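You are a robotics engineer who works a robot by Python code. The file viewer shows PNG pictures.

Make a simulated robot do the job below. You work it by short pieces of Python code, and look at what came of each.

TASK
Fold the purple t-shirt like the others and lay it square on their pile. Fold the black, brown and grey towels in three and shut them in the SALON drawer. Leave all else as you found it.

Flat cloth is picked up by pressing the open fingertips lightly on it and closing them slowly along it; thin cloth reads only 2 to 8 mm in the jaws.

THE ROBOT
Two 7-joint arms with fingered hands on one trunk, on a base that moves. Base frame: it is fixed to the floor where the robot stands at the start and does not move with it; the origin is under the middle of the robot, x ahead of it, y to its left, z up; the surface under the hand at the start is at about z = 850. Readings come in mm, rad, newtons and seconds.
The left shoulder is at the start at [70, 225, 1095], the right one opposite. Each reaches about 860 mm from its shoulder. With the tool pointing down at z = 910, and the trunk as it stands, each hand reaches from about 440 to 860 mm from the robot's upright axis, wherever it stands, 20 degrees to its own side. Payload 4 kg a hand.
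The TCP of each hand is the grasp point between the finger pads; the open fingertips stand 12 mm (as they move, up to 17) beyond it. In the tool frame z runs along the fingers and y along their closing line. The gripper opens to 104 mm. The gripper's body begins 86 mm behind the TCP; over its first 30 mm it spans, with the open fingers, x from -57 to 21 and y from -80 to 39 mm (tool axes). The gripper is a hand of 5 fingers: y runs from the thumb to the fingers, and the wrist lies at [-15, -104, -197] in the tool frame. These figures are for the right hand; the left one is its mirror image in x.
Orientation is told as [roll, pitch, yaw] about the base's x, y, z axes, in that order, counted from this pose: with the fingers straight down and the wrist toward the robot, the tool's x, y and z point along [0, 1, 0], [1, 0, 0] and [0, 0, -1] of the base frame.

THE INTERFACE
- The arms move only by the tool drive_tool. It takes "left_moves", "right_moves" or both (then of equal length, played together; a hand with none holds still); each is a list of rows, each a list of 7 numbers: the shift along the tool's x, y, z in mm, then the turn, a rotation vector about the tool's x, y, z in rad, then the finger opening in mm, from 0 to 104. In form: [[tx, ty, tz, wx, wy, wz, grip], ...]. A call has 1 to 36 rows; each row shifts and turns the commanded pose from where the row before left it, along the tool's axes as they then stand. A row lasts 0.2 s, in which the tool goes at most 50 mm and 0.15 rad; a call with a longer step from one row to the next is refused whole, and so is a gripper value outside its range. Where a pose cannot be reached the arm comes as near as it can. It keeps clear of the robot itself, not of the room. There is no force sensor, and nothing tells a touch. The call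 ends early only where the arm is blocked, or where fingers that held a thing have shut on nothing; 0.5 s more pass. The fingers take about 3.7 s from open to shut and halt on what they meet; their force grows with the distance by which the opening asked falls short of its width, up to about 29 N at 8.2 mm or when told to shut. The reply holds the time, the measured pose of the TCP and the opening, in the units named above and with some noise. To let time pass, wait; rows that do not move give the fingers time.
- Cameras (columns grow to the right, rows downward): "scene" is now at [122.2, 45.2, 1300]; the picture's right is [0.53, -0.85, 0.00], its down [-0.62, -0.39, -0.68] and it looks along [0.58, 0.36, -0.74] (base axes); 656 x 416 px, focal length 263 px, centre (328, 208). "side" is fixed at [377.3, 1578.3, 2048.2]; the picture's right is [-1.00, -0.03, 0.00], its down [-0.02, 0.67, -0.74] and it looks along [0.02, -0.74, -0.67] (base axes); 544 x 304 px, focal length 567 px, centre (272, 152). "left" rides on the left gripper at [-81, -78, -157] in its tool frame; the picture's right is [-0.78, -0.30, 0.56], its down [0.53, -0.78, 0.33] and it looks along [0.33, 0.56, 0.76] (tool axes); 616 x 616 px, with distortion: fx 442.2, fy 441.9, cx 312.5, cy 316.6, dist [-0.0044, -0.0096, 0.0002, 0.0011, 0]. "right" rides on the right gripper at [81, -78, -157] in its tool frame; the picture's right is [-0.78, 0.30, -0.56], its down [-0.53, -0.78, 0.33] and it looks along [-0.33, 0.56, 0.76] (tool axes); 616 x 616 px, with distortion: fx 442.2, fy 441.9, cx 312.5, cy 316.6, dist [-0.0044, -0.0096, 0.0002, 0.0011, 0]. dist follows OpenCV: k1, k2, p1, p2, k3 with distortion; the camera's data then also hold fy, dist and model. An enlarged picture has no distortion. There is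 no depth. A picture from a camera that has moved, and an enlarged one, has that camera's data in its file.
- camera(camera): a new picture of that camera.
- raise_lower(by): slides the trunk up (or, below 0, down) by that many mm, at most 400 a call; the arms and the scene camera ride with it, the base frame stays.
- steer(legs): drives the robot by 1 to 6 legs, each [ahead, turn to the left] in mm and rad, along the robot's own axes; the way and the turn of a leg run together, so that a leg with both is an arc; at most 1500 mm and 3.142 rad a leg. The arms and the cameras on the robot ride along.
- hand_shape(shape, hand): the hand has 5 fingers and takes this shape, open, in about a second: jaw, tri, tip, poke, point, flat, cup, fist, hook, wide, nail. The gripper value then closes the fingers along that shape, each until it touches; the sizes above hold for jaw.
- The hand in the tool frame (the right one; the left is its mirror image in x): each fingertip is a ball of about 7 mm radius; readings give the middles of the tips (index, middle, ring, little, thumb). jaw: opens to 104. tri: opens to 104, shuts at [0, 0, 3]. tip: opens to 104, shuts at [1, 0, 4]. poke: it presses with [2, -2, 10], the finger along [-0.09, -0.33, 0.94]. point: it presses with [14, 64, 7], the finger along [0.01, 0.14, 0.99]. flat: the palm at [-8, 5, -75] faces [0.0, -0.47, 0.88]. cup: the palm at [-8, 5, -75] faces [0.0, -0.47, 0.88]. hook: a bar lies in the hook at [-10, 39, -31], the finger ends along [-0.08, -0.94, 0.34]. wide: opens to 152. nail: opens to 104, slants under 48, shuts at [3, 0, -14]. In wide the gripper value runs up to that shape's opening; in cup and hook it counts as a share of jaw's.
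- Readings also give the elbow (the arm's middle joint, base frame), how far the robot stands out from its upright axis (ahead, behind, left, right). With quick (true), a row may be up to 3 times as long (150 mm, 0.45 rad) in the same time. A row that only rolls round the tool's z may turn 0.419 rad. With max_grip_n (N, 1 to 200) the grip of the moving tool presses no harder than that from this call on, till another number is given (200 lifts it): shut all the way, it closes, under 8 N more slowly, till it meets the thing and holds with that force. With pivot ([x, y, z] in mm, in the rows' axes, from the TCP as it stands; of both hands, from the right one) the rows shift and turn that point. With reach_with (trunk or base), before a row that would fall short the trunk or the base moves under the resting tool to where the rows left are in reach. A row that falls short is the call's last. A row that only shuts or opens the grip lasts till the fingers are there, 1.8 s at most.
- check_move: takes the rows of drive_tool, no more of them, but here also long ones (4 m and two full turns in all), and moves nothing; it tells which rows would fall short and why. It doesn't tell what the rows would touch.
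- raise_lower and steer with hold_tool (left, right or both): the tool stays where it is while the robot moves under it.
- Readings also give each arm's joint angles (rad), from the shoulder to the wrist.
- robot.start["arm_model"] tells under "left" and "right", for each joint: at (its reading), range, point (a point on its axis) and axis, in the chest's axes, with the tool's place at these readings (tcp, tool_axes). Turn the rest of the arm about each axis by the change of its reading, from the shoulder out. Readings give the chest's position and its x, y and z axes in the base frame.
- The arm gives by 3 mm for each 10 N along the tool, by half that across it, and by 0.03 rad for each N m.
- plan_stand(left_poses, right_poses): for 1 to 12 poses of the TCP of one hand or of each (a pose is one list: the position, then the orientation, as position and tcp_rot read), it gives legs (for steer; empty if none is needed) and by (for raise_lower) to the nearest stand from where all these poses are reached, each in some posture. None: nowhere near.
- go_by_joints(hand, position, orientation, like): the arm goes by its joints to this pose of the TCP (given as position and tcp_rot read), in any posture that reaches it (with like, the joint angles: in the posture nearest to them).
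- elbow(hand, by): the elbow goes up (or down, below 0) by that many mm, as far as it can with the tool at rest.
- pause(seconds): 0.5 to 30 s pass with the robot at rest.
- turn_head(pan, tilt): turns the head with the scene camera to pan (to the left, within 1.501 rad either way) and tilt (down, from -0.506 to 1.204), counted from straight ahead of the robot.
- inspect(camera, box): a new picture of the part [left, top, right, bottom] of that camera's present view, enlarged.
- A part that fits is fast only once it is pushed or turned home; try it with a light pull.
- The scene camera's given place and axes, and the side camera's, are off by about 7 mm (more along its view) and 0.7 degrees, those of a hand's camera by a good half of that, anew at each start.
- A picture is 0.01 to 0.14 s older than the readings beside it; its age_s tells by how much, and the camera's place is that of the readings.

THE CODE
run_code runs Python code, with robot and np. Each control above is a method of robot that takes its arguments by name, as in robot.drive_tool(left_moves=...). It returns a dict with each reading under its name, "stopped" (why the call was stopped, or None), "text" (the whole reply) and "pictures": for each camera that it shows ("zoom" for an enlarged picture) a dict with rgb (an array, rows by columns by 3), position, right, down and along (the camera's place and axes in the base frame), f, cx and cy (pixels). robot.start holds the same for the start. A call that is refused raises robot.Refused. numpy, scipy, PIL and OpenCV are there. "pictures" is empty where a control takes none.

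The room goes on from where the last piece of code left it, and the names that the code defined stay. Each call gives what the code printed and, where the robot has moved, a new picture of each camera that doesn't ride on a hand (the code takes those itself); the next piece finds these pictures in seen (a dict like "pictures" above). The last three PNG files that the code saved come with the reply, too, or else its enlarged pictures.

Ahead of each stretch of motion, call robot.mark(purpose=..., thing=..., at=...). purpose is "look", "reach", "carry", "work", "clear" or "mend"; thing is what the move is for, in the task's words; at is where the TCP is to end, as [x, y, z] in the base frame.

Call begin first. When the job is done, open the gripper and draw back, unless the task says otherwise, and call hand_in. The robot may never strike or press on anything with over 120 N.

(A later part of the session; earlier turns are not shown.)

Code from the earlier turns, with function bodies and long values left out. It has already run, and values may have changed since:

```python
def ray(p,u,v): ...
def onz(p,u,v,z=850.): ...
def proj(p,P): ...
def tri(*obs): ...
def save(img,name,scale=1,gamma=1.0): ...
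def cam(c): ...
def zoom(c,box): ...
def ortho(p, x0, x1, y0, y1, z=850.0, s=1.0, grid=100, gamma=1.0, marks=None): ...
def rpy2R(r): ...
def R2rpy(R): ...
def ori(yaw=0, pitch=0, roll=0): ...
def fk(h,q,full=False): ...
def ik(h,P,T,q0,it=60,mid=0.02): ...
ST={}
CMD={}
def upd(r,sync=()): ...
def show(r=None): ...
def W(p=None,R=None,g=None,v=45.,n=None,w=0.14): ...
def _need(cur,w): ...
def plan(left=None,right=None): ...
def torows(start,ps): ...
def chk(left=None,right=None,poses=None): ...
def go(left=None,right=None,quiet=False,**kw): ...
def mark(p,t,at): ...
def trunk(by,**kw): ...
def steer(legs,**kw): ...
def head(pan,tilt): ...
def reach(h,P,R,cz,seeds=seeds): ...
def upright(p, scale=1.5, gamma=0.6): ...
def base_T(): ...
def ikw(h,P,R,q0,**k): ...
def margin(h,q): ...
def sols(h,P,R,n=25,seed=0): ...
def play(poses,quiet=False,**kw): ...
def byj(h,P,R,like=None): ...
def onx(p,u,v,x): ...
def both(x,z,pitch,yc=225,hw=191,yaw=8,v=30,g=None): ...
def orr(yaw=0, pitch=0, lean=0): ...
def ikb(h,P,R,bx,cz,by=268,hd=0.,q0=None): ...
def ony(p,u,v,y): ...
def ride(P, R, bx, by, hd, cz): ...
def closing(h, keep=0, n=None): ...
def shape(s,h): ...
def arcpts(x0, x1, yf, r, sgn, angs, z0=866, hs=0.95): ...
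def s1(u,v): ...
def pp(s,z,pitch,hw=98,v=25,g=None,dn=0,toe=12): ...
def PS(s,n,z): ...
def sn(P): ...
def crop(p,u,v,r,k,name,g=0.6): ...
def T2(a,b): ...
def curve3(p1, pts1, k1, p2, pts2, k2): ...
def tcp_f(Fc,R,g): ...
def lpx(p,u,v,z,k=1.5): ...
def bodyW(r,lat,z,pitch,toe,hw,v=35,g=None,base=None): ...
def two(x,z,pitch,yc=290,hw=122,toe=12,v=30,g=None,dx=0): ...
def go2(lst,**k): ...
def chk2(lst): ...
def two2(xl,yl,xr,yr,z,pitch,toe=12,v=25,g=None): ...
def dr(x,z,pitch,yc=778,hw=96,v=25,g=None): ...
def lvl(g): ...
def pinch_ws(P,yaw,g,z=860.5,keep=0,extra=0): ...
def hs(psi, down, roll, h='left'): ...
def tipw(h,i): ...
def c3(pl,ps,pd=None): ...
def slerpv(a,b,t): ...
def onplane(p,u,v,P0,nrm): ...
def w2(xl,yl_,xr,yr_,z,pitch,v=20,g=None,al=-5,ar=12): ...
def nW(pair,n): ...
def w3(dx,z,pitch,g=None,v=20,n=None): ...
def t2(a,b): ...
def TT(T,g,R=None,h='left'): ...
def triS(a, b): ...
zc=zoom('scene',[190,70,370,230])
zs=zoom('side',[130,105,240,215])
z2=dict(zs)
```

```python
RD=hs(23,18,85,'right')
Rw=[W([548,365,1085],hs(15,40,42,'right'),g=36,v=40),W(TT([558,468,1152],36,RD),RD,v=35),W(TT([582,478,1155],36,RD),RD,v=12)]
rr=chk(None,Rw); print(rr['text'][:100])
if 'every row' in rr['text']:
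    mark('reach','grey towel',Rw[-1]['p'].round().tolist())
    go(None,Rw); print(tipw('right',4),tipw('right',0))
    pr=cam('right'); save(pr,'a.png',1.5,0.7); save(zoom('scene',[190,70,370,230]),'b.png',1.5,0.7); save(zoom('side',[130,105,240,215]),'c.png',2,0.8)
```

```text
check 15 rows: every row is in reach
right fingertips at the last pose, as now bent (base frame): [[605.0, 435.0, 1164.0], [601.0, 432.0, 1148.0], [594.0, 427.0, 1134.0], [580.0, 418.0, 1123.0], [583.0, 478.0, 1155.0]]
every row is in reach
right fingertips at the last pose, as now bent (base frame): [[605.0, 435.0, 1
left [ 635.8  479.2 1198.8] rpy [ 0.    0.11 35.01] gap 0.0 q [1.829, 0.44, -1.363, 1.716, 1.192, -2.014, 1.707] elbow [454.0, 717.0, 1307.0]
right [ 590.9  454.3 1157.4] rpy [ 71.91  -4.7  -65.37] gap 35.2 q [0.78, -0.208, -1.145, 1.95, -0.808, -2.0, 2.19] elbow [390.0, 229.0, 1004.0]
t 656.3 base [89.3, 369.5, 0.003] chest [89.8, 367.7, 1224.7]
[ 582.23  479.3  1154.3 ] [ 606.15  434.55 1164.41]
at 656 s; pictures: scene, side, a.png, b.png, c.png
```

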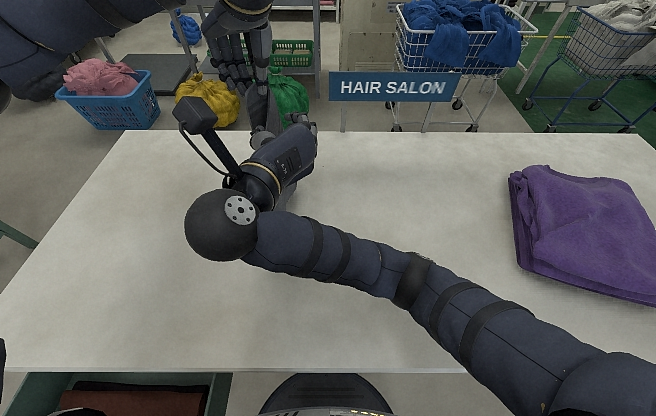

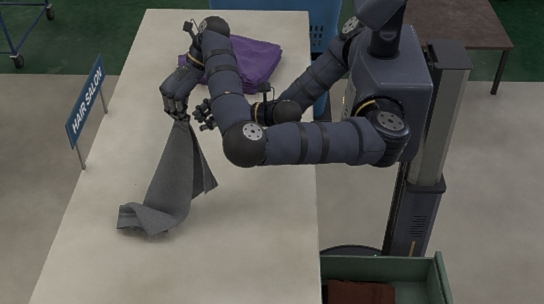

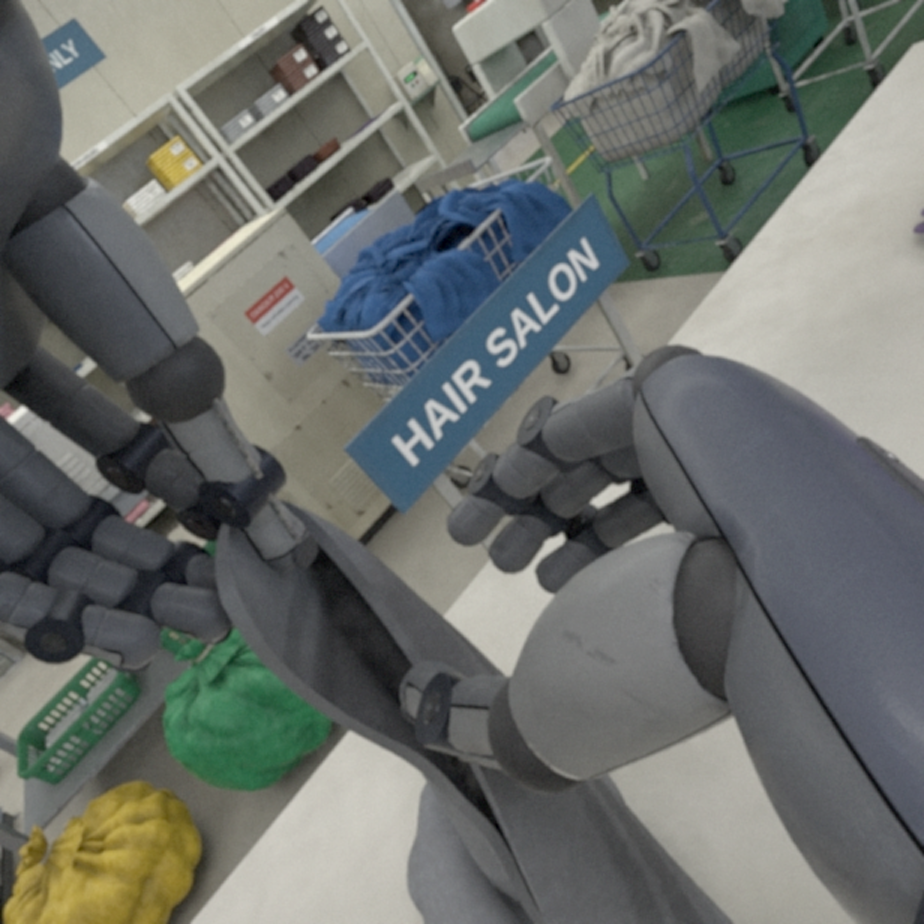

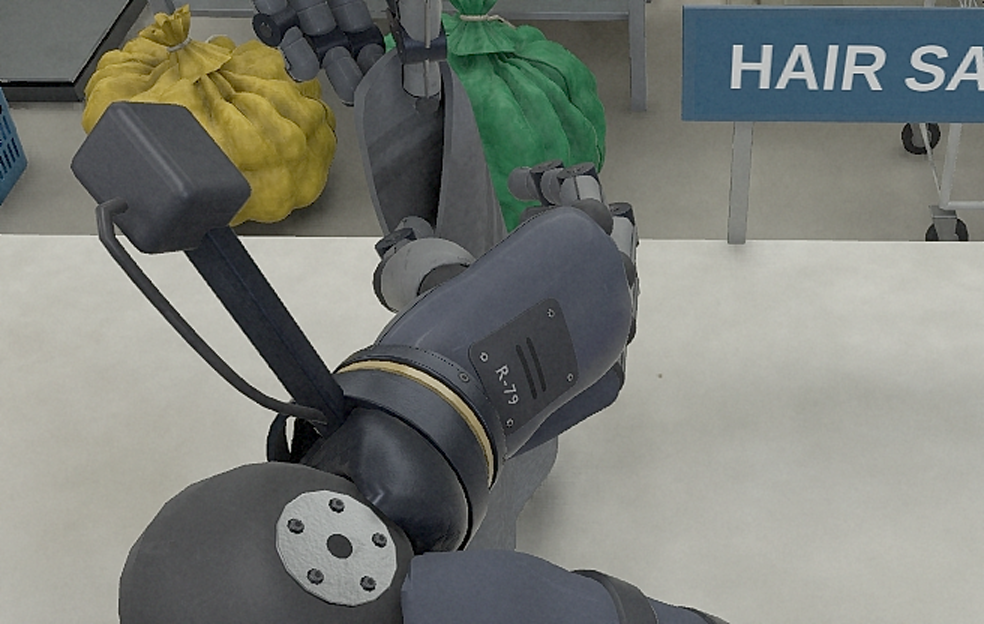

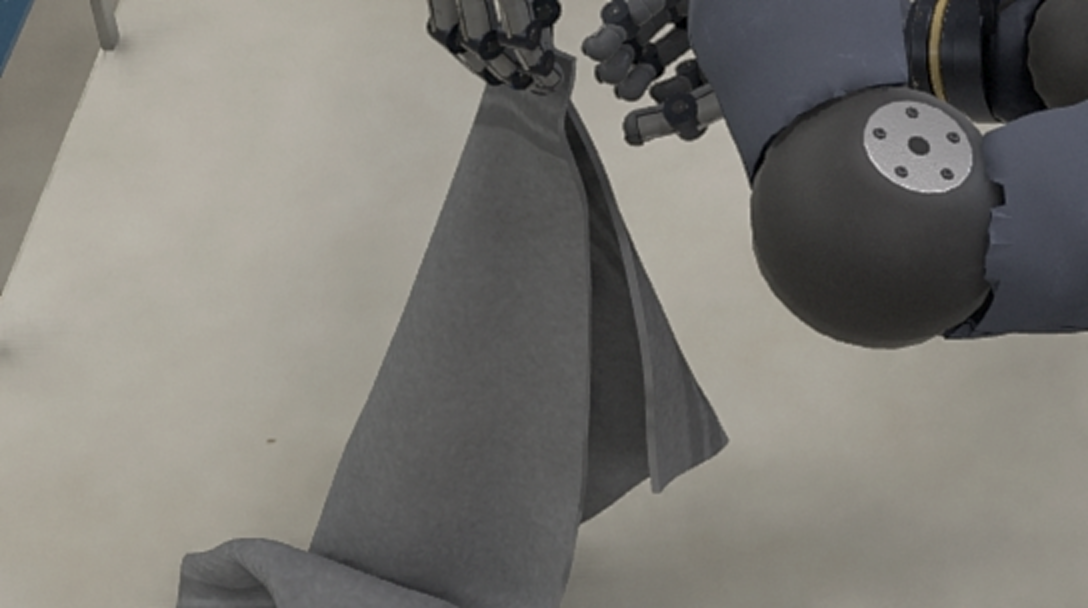

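```python
print(proj(pr,np.array([606,485,1155.]))[0]*1.5, proj(pr,np.array([626,487,1155.]))[0]*1.5, proj(pr,np.array(tipw('right',4)))[0]*1.5, proj(pr,np.array(tipw('left',4)))[0]*1.5)
Rw=[W(TT([604,484,1156],36,RD),RD,v=10),W(TT([628,486,1154],36,RD),RD,v=10)]
Rw2=[W(TT([624,480,1120],32,RD),RD,g=32,v=12),W(TT([617,476,1075],28,RD),RD,g=28,v=15)]
rr=chk(None,Rw+Rw2); print(rr['text'][:100])
if 'every row' in rr['text']:
    mark('reach','grey towel',Rw2[-1]['p'].round().tolist())
    go(None,Rw); print(tipw('right',4),tipw('right',0))
    pr=cam('right'); save(pr,'a.png',1.5,0.7); save(zoom('side',[130,105,240,215]),'c.png',2,0.8)
```

```text
[373.04 668.35] [341.13 648.06] [428.02 688.35] [283.45 540.49]
check 13 rows: every row is in reach
right fingertips at the last pose, as now bent (base frame): [[639.0, 436.0, 1084.0], [635.0, 433.0, 1068.0], [628.0, 428.0, 1054.0], [614.0, 417.0, 1042.0], [616.0, 481.0, 1074.0]]
every row is in reach
right fingertips at the last pose, as now bent (base frame): [[639.0, 436.0, 1
left [ 635.8  479.5 1198.8] rpy [ 0.    0.11 35.01] gap 0.0 q [1.829, 0.44, -1.363, 1.716, 1.192, -2.014, 1.707] elbow [454.0, 717.0, 1307.0]
right [ 636.9  462.6 1156.5] rpy [ 72.02  -4.7  -65.37] gap 35.2 q [0.942, -0.148, -1.171, 1.817, -0.593, -1.972, 2.363] elbow [426.0, 211.0, 1041.0]
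t 658.2 base [89.3, 369.5, 0.003] chest [89.8, 368.0, 1224.9]
[ 628.23  487.6  1153.4 ] [ 652.14  442.85 1163.52]
at 659 s; pictures: scene, side, a.png, c.png
```

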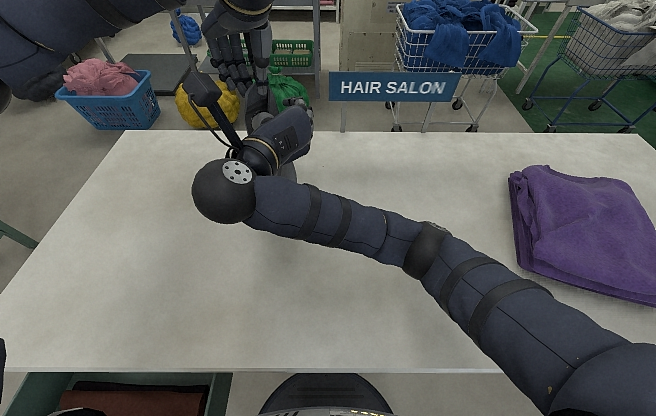

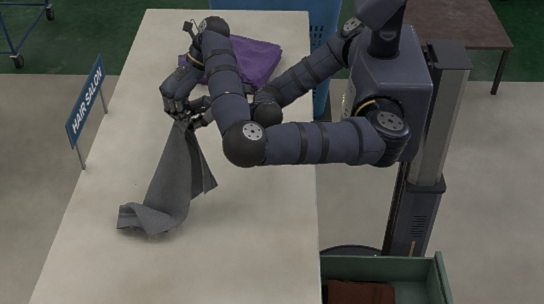

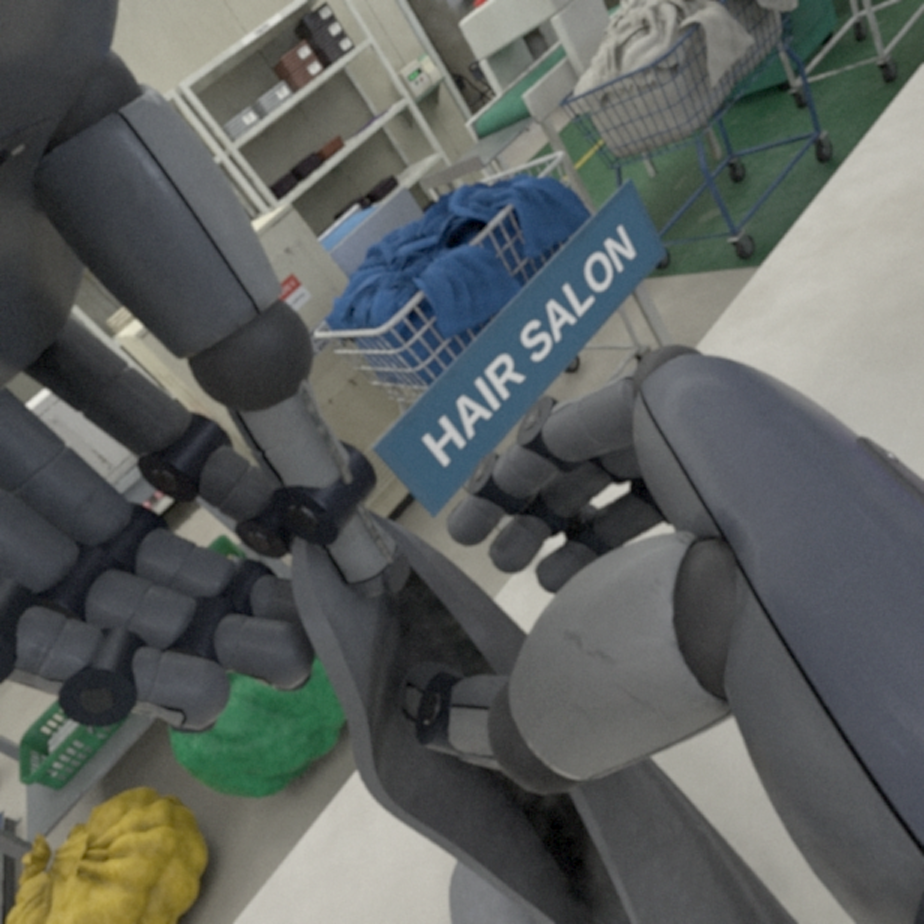

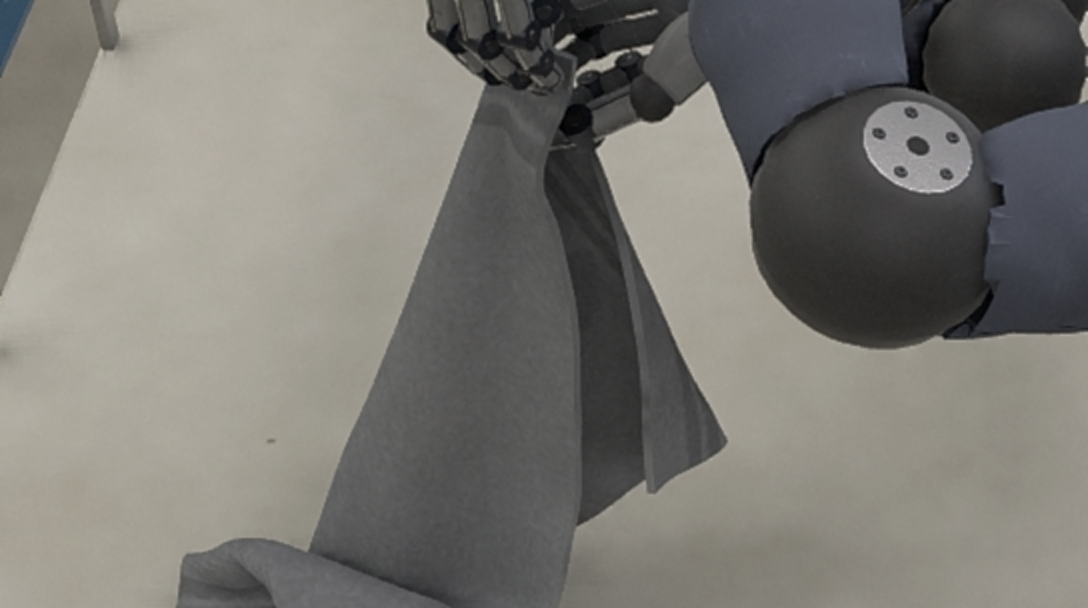

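```python
Rw2=[W(TT([629,482,1120],32,RD),RD,g=32,v=12),W(TT([625,477,1075],28,RD),RD,g=28,v=15)]
go(None,Rw2); print(tipw('right',4),tipw('right',0),ST['left_fingertips'])
pr=cam('right'); save(pr,'a.png',1.5,0.7); save(zoom('side',[130,105,240,215]),'c.png',2,0.8); save(zoom('scene',[190,70,370,230]),'b.png',1.5,0.7)
```

```text
left [ 636.   479.5 1198.8] rpy [ 0.    0.11 35.01] gap 0.0 q [1.831, 0.44, -1.363, 1.716, 1.192, -2.014, 1.705] elbow [454.0, 716.0, 1307.0]
right [ 632.1  456.4 1076.4] rpy [ 72.02  -4.7  -65.49] gap 28.8 q [0.955, -0.035, -1.396, 1.794, -0.49, -1.981, 2.651] elbow [431.0, 175.0, 1037.0]
t 660.4 base [89.3, 369.5, 0.003] chest [90.0, 367.9, 1224.3]
[ 625.44  476.74 1073.88] [ 645.57  440.49 1082.54] [[-6.5, 6.0, 5.1], [11.6, 2.5, 4.9], [27.0, -0.9, -0.2], [41.3, 1.9, -12.3], [1.1, -9.6, 4.5]]
at 661 s; pictures: scene, side, a.png, c.png, b.png
```

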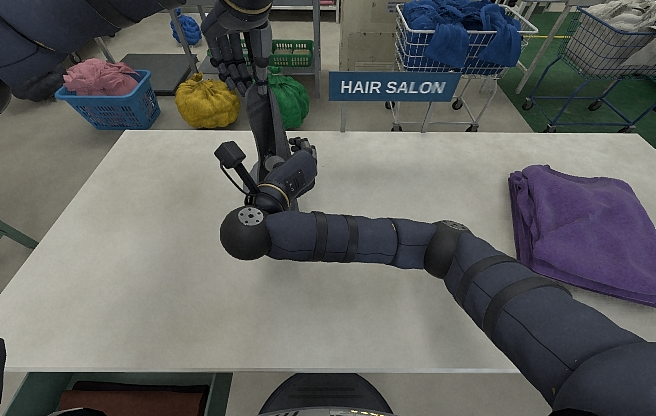

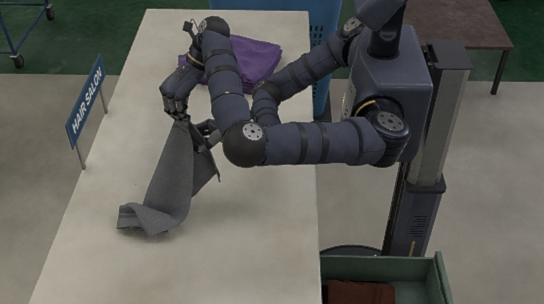

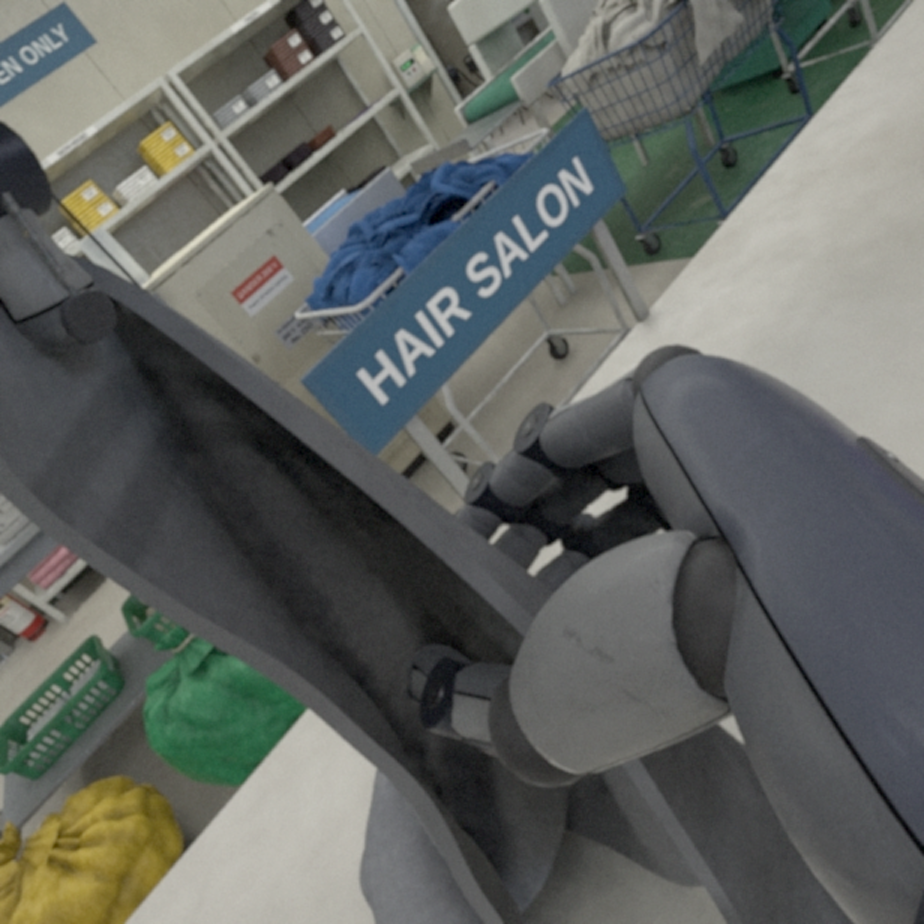

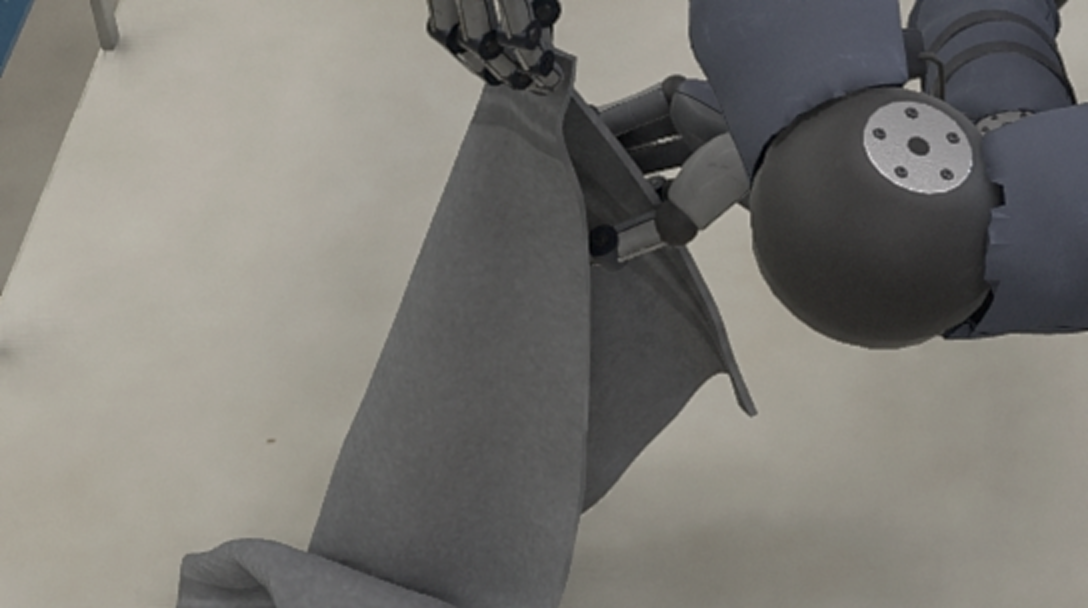

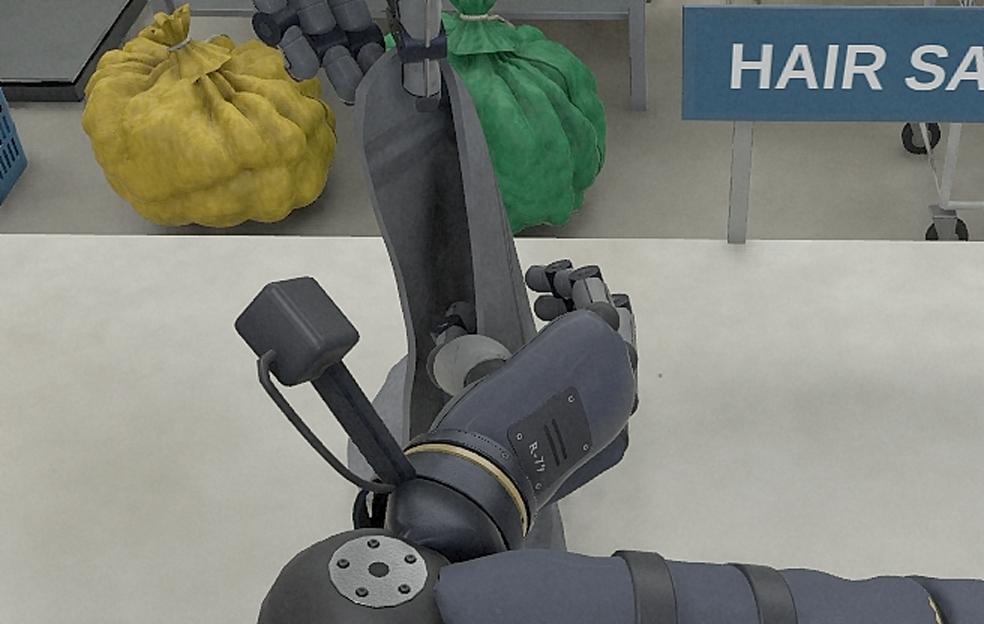

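```python
Rw2=[W(TT([606,470,1045],26,RD),RD,g=26,v=14),W(TT([588,464,1018],24,RD),RD,g=24,v=12)]
rr=chk(None,Rw2); print(rr['text'][:100])
if 'every row' in rr['text']:
    mark('reach','grey towel',Rw2[-1]['p'].round().tolist())
    go(None,Rw2); print(tipw('right',4),tipw('right',0),ST['left_fingertips'])
    pr=cam('right'); save(pr,'a.png',1.5,0.7); zs=zoom('side',[170,130,250,210]); save(zs,'c.png',2,0.8); zc=zoom('scene',[220,130,340,230]); save(zc,'b.png',1.5,0.7)
```

```text
check 6 rows: every row is in reach
right fingertips at the last pose, as now bent (base frame): [[608.0, 430.0, 1026.0], [603.0, 426.0, 1010.0], [596.0, 421.0, 996.0], [582.0, 412.0, 985.0], [587.0, 467.0, 1017.0]]
every row is in reach
right fingertips at the last pose, as now bent (base frame): [[608.0, 430.0, 1
left [ 635.8  479.4 1198.9] rpy [ 0.    0.11 35.01] gap 0.0 q [1.829, 0.44, -1.363, 1.716, 1.192, -2.014, 1.707] elbow [454.0, 717.0, 1307.0]
right [ 594.1  446.2 1020.1] rpy [ 72.02  -4.81 -65.49] gap 24.8 q [0.696, -0.007, -1.391, 1.836, -0.744, -1.916, 2.608] elbow [375.0, 165.0, 974.0]
t 663.0 base [89.4, 369.5, 0.003] chest [89.9, 367.9, 1224.8]
[ 588.64  464.97 1017.45] [ 607.47  431.21 1025.79] [[-6.5, 6.0, 5.1], [11.6, 2.5, 4.9], [27.0, -0.9, -0.2], [41.3, 1.9, -12.3], [1.1, -9.6, 4.5]]
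at 663 s; pictures: scene, side, a.png, c.png, b.png
```

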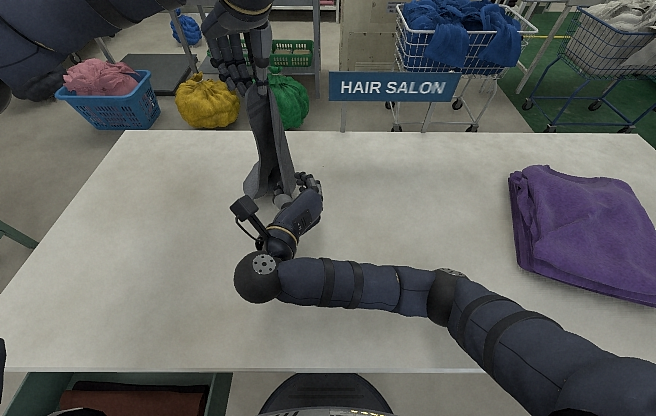

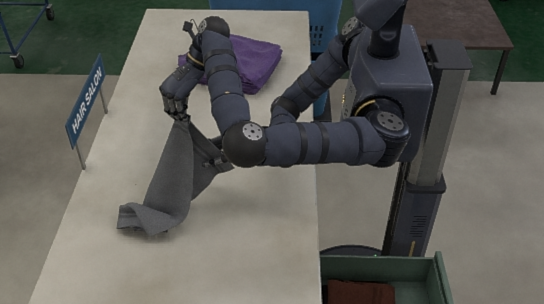

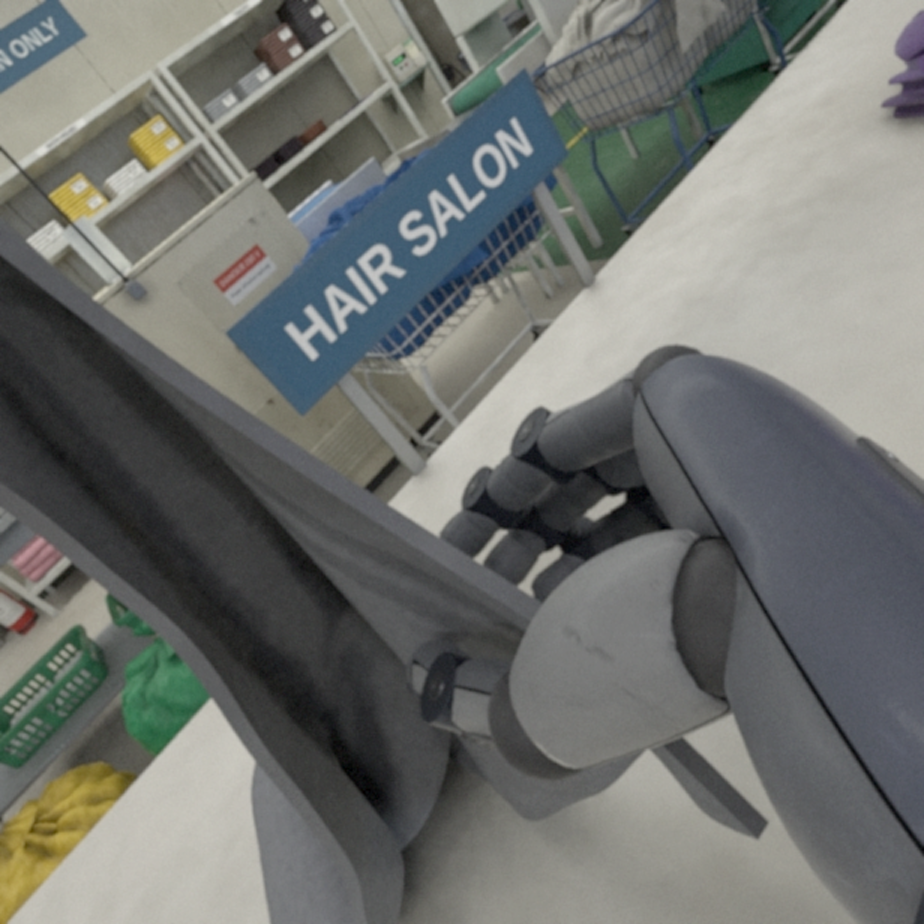

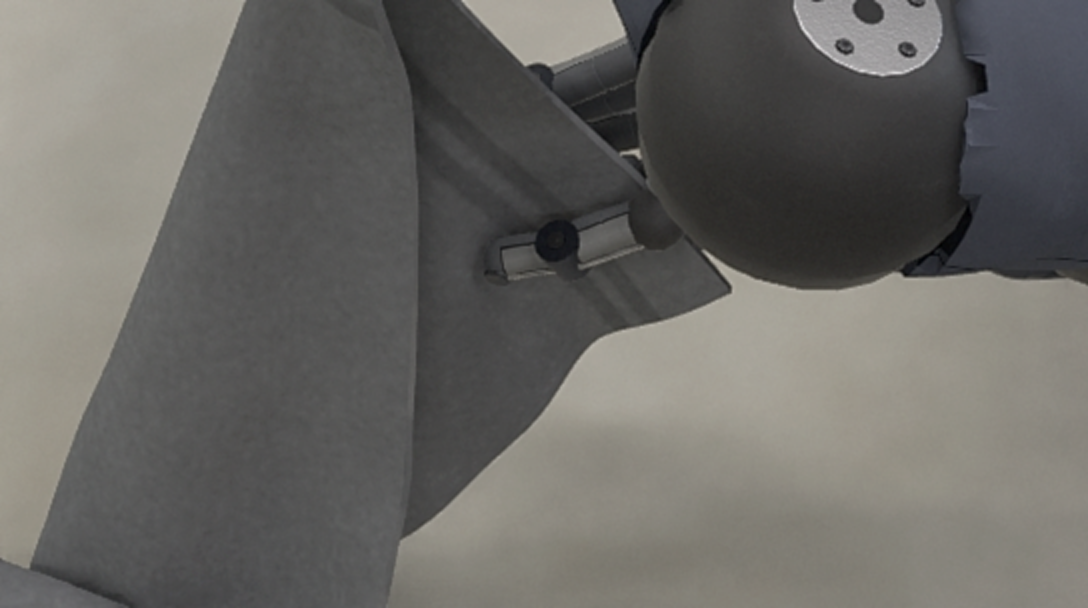

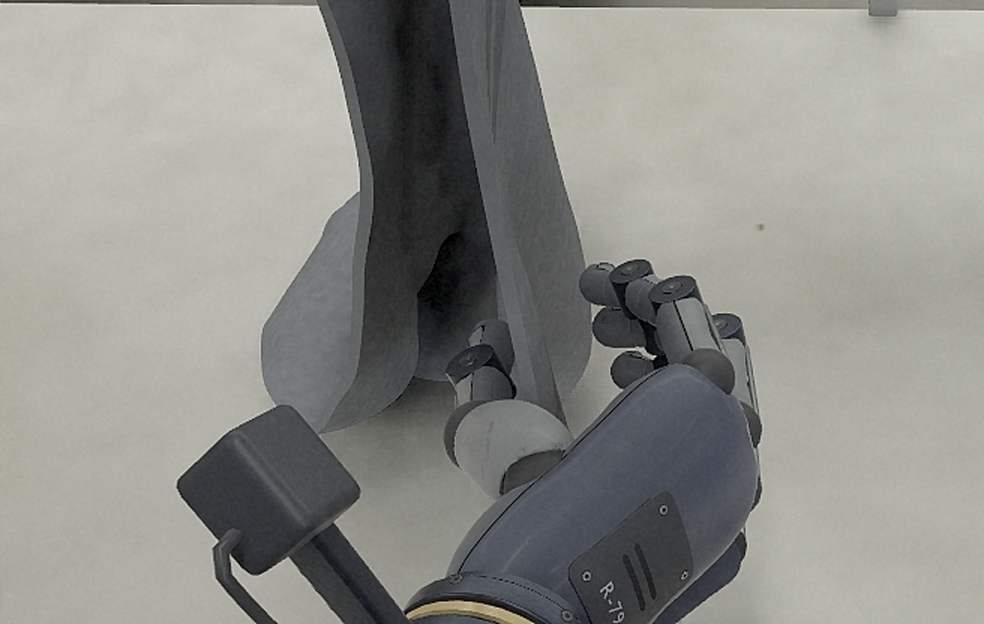

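```python
def calib(zs,T,uv,k):
    # shift the side camera so that the known point T shows at pixel uv
    z2=dict(zs); o,d=ray(zs,uv[0]/k,uv[1]/k); d=d/np.linalg.norm(d); v=np.array(T)-o; z2['position']=np.array(zs['position'])+(v-(v@d)*d); return z2
z2=calib(zs,tipw('right',4),(503,258),2); print(z2['position']-zs['position'])
Dc=tri((pr,762/1.5,828/1.5),(z2,730/2,291/2)); print('D',Dc)
for q in [(730,291),(690,240),(640,188),(560,105),(470,10),(660,321),(598,338),(545,412)]:
    print(q,ony(z2,q[0]/2,q[1]/2,450).round(), ony(z2,q[0]/2,q[1]/2,440).round())
print(proj(pr,np.array(tipw('right',4)))[0]*1.5)
```

```text
[ 1.04 -6.98  7.64]
D (array([510.67, 448.88, 987.87]), [0.4, 0.4])
(730, 291) [511. 450. 989.] [512. 440. 980.]
(690, 240) [ 524.  450. 1014.] [ 525.  440. 1005.]
(640, 188) [ 540.  450. 1038.] [ 542.  440. 1029.]
(560, 105) [ 566.  450. 1076.] [ 568.  440. 1068.]
(470, 10) [ 594.  450. 1119.] [ 596.  440. 1110.]
(660, 321) [537. 450. 974.] [538. 440. 964.]
(598, 338) [560. 450. 964.] [562. 440. 955.]
(545, 412) [582. 450. 926.] [584. 440. 916.]
[435.84 664.44]
at 663 s; pictures: none, as the robot has not moved
```

```python
Rw2=[W([556,444,1002],RD,g=20,v=11)]
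rr=chk(None,Rw2); print(rr['text'][:100])
if 'every row' in rr['text']:
    mark('reach','grey towel',[556,444,1002])
    go(None,Rw2); print(tipw('right',4),tipw('right',0),ST['left_fingertips'])
    pr=cam('right'); save(pr,'a.png',1.5,0.7); zs=zoom('side',[185,140,255,200]); save(zs,'c.png',2,0.8); zc=zoom('scene',[220,130,340,230]); save(zc,'b.png',1.5,0.7)
```

```text
check 4 rows: every row is in reach
right fingertips at the last pose, as now bent (base frame): [[569.0, 430.0, 1008.0], [565.0, 426.0, 992.0], [558.0, 421.0, 978.0], [544.0, 411.0, 967.0], [551.0, 464.0, 999.0]]
every row is in reach
right fingertips at the last pose, as now bent (base frame): [[569.0, 430.0, 1
left [ 635.6  479.4 1198.9] rpy [ 0.    0.11 35.01] gap 0.0 q [1.831, 0.44, -1.363, 1.716, 1.192, -2.014, 1.707] elbow [454.0, 716.0, 1307.0]
right [ 556.7  444.3 1001.4] rpy [ 72.02  -4.7  -65.49] gap 19.6 q [0.534, -0.014, -1.388, 1.883, -0.915, -1.894, 2.552] elbow [331.0, 168.0, 943.0]
t 664.5 base [89.3, 369.5, 0.003] chest [89.7, 367.8, 1224.5]
[552.4  460.36 999.47] [ 567.9   431.93 1006.97] [[-6.5, 6.0, 5.1], [11.6, 2.5, 4.9], [27.0, -0.9, -0.2], [41.3, 1.9, -12.3], [1.1, -9.6, 4.5]]
at 665 s; pictures: scene, side, a.png, c.png, b.png
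```

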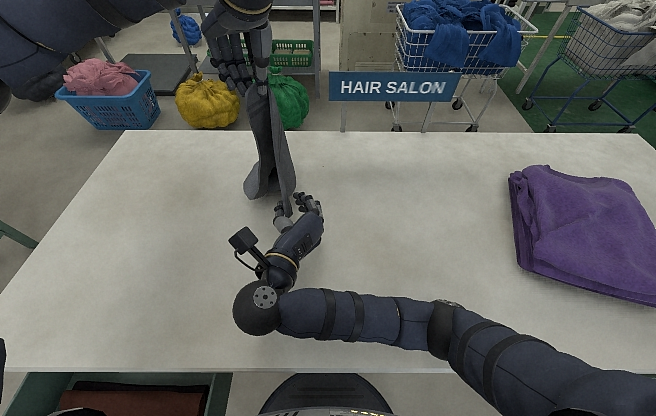

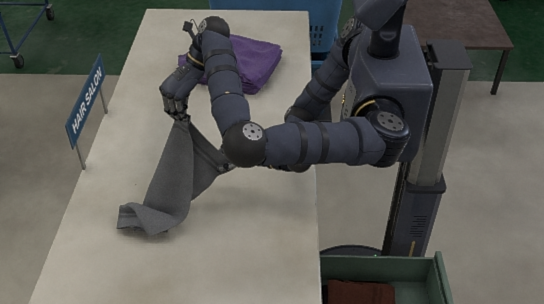

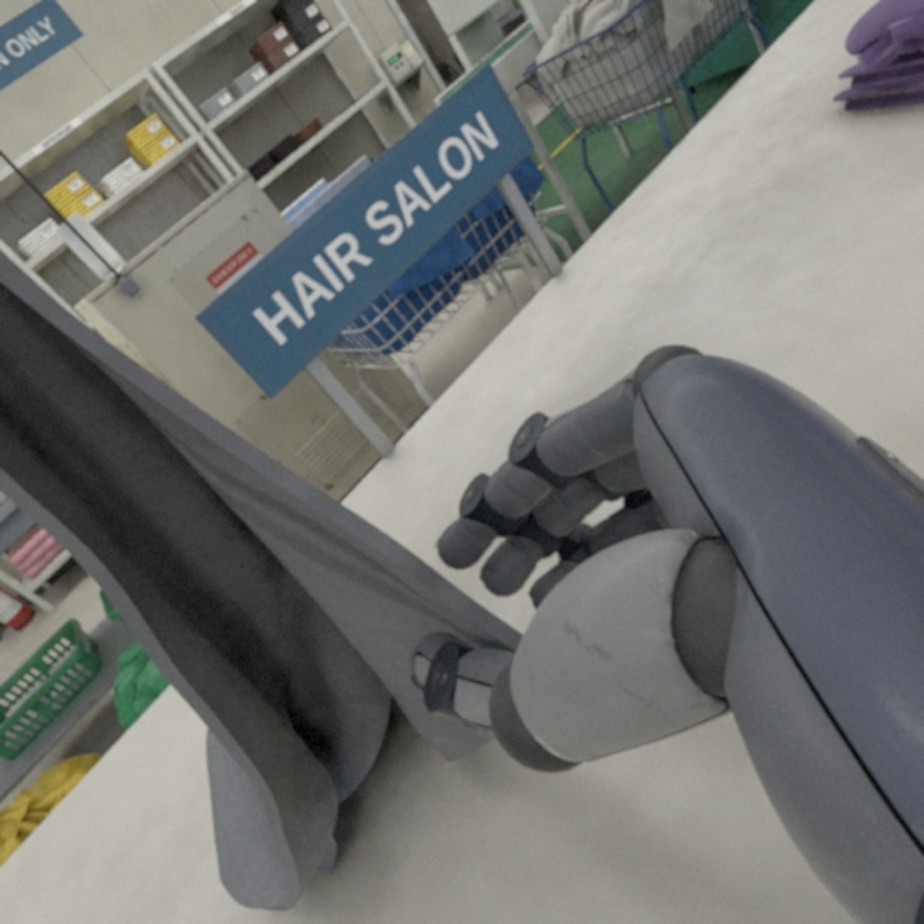

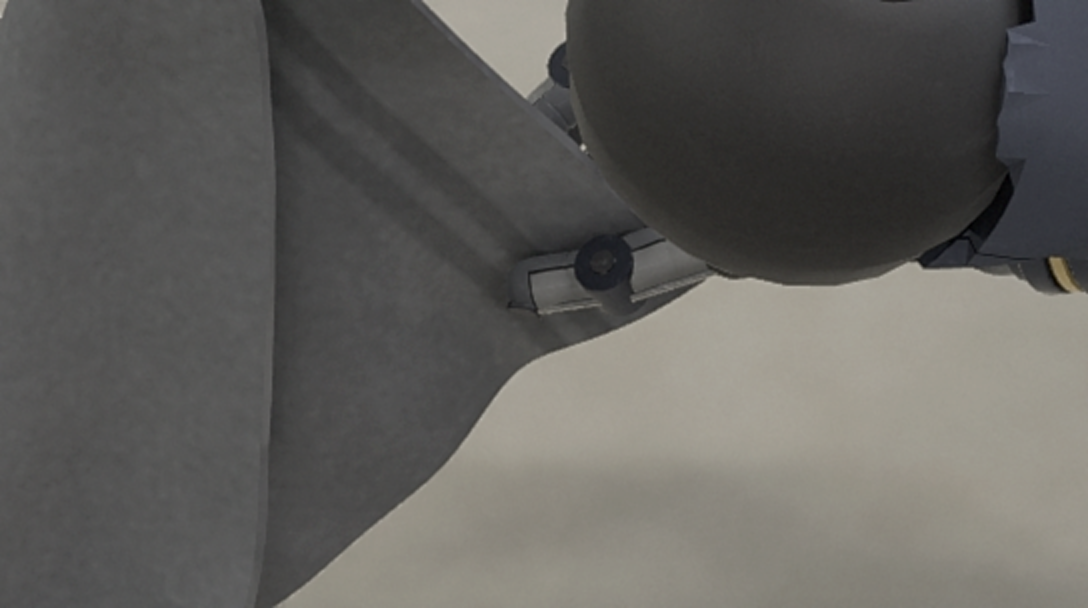

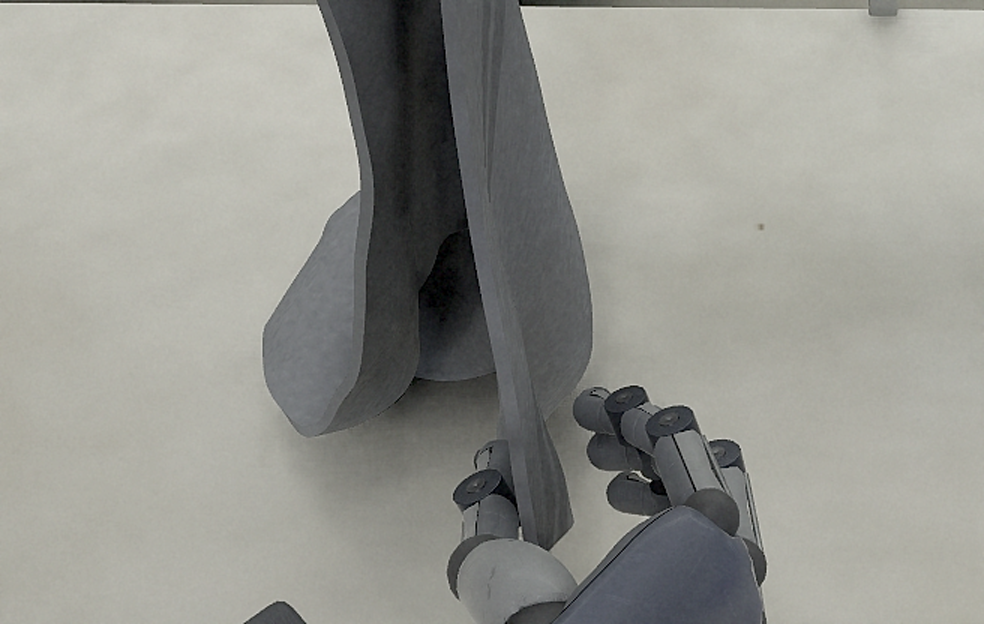

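```python
Rw2=[W(TT([538,457,1004],20,RD),RD,g=20,v=8),W(TT([538,457,1004],4,RD),RD,g=0,n=4),W(n=4)]
rr=chk(None,Rw2); print(rr['text'][:100])
if 'every row' in rr['text']:
    mark('work','grey towel',Rw2[1]['p'].round().tolist())
    go(None,Rw2,max_grip_n=12); print(ST['right_fingertips'],ST['left_fingertips'])
    pr=cam('right'); save(pr,'a.png',1.5,0.7); zs=zoom('side',[185,140,255,200]); save(zs,'c.png',2,0.8); zc=zoom('scene',[220,150,340,250]); save(zc,'b.png',1.5,0.7)
    print(np.linalg.norm(CMD['left'][0]-CMD['right'][0]))
```

```text
check 10 rows: every row is in reach
right fingertips at the last pose, as now bent (base frame): [[551.0, 436.0, 1011.0], [547.0, 432.0, 995.0], [540.0, 426.0, 981.0], [527.0, 417.0, 971.0], [535.0, 465.0, 1003.0]]
every row is in reach
right fingertips at the last pose, as now bent (base frame): [[551.0, 436.0, 1
left [ 635.9  479.4 1198.7] rpy [ 0.    0.11 35.01] gap 0.0 q [1.831, 0.44, -1.363, 1.716, 1.192, -2.014, 1.707] elbow [454.0, 716.0, 1307.0]
right [ 540.1  447.7 1005.1] rpy [ 72.02  -4.7  -65.37] gap 0.0 q [0.492, -0.035, -1.395, 1.908, -0.97, -1.908, 2.515] elbow [319.0, 174.0, 936.0]
t 667.0 base [89.3, 369.5, 0.003] chest [89.9, 367.9, 1224.3]
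[[8.4, 2.2, 4.2], [-11.8, 3.0, 4.6], [-27.6, -0.1, 0.9], [-43.3, 1.9, -13.2], [1.3, -11.0, 3.7]] [[-6.5, 6.0, 5.1], [11.6, 2.5, 4.9], [27.0, -0.9, -0.2], [41.3, 1.9, -12.3], [1.1, -9.6, 4.5]]
219.05589492920333
at 667 s; pictures: scene, side, a.png, c.png, b.png
```

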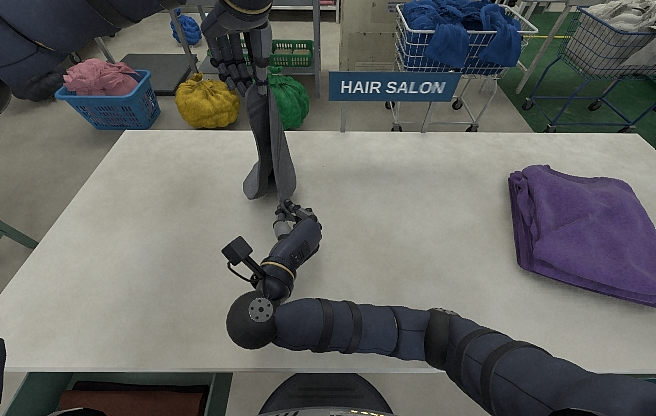

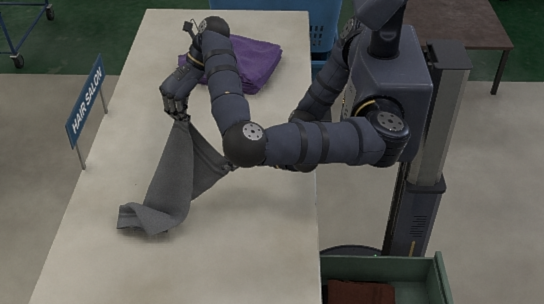

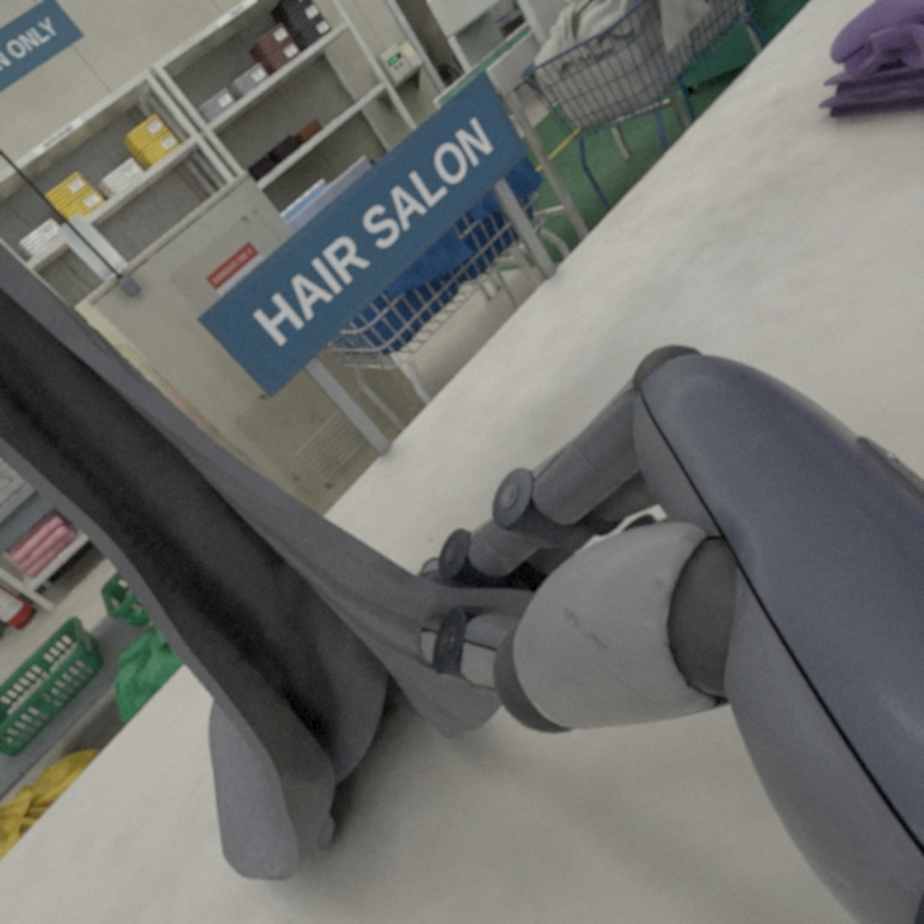

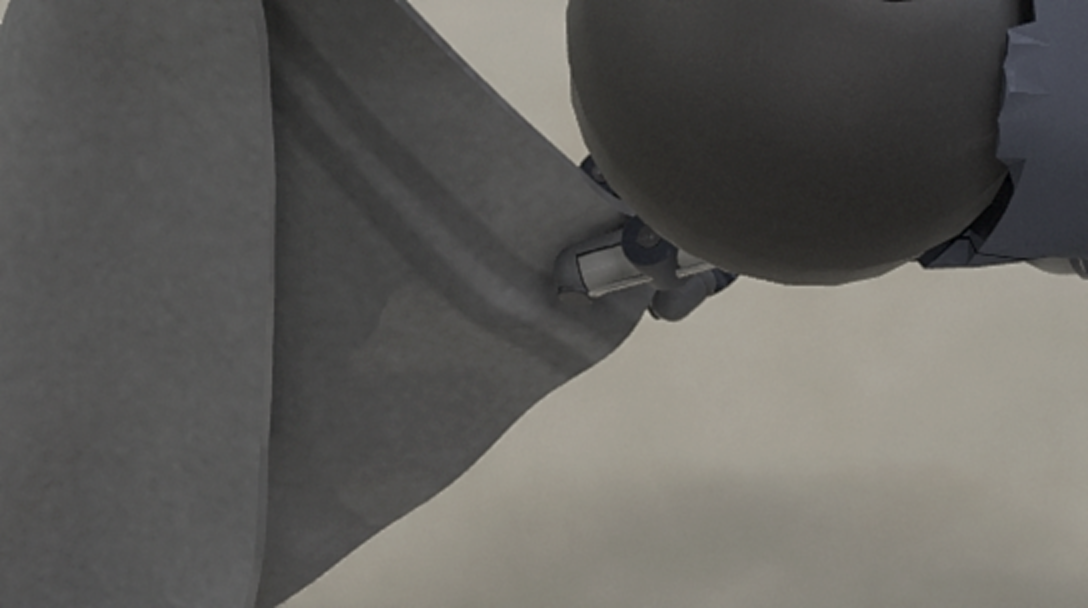

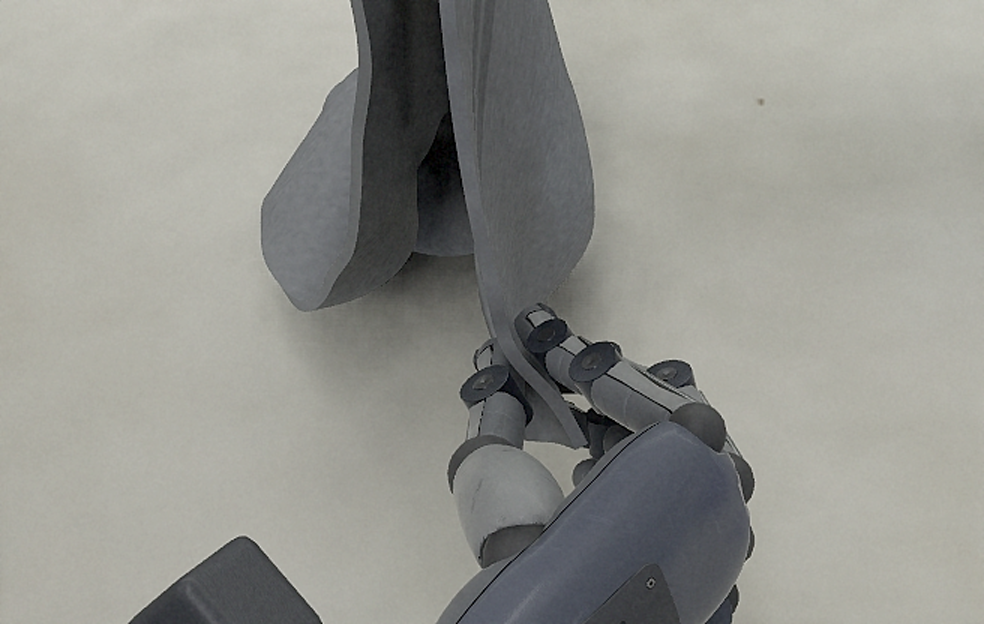

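```python
PL0=CMD['left'][0].copy(); PR0=CMD['right'][0].copy()
PL1=np.array([700,487,1340.]); PR1=np.array([700,273,1340.])
a=PR0-PL0; b=PR1-PL1
lst=[]
for t in np.linspace(0,1,7)[1:]:
    pl_=PL0+(PL1-PL0)*t
    d=slerpv(a,b,t)*(1-0.06*np.sin(np.pi*t))
    pr_=pl_+d; tl=min(1,t*1.3)
    lst.append((W(pl_,ori(35-48*tl,66*tl),v=30),W(pr_,hs(23-10*t,18+6*t,85*(1-t),'right'),v=30)))
    print(round(t,2),pl_.round(),pr_.round())
rr=chk2(lst); print(rr['text'][:600])
```

```text
0.17 [ 646.  481. 1223.] [ 559.  401. 1047.]
0.33 [ 657.  482. 1247.] [ 583.  362. 1097.]
0.5 [ 668.  484. 1270.] [ 609.  329. 1151.]
0.67 [ 678.  485. 1293.] [ 637.  303. 1210.]
0.83 [ 689.  486. 1317.] [ 668.  283. 1273.]
1.0 [ 700.  487. 1340.] [ 700.  273. 1340.]
check 18 rows: every row is in reach
left fingertips at the last pose, as now bent (base frame): [[707.0, 479.0, 1343.0], [709.0, 497.0, 1340.0], [707.0, 513.0, 1338.0], [701.0, 529.0, 1346.0], [702.0, 487.0, 1328.0]]
right fingertips at the last pose, as now bent (base frame): [[703.0, 282.0, 1340.0], [709.0, 264.0, 1340.0], [708.0, 247.0, 1339.0], [699.0, 229.0, 1347.0], [700.0, 274.0, 1328.0]]
every row is in reach
left fingertips at the last pose, as now bent (base frame): [[707.0, 479.0, 1343.0], [709.0, 497.0, 1340.0], [707.0, 513.0, 1338.0], [701.0, 529.0, 1346.0], [702.0, 487.0, 1328.0]]
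right fingertips at the last pose, as now bent (base frame): [[703.0, 282.0, 1340.0], [709.0, 264.0, 1340.0], [708.0, 247.0, 1339.0], [699.0, 229.0, 1347.0], [700.0, 274.0, 1328.0]]
at 667 s; pictures: scene, side
```

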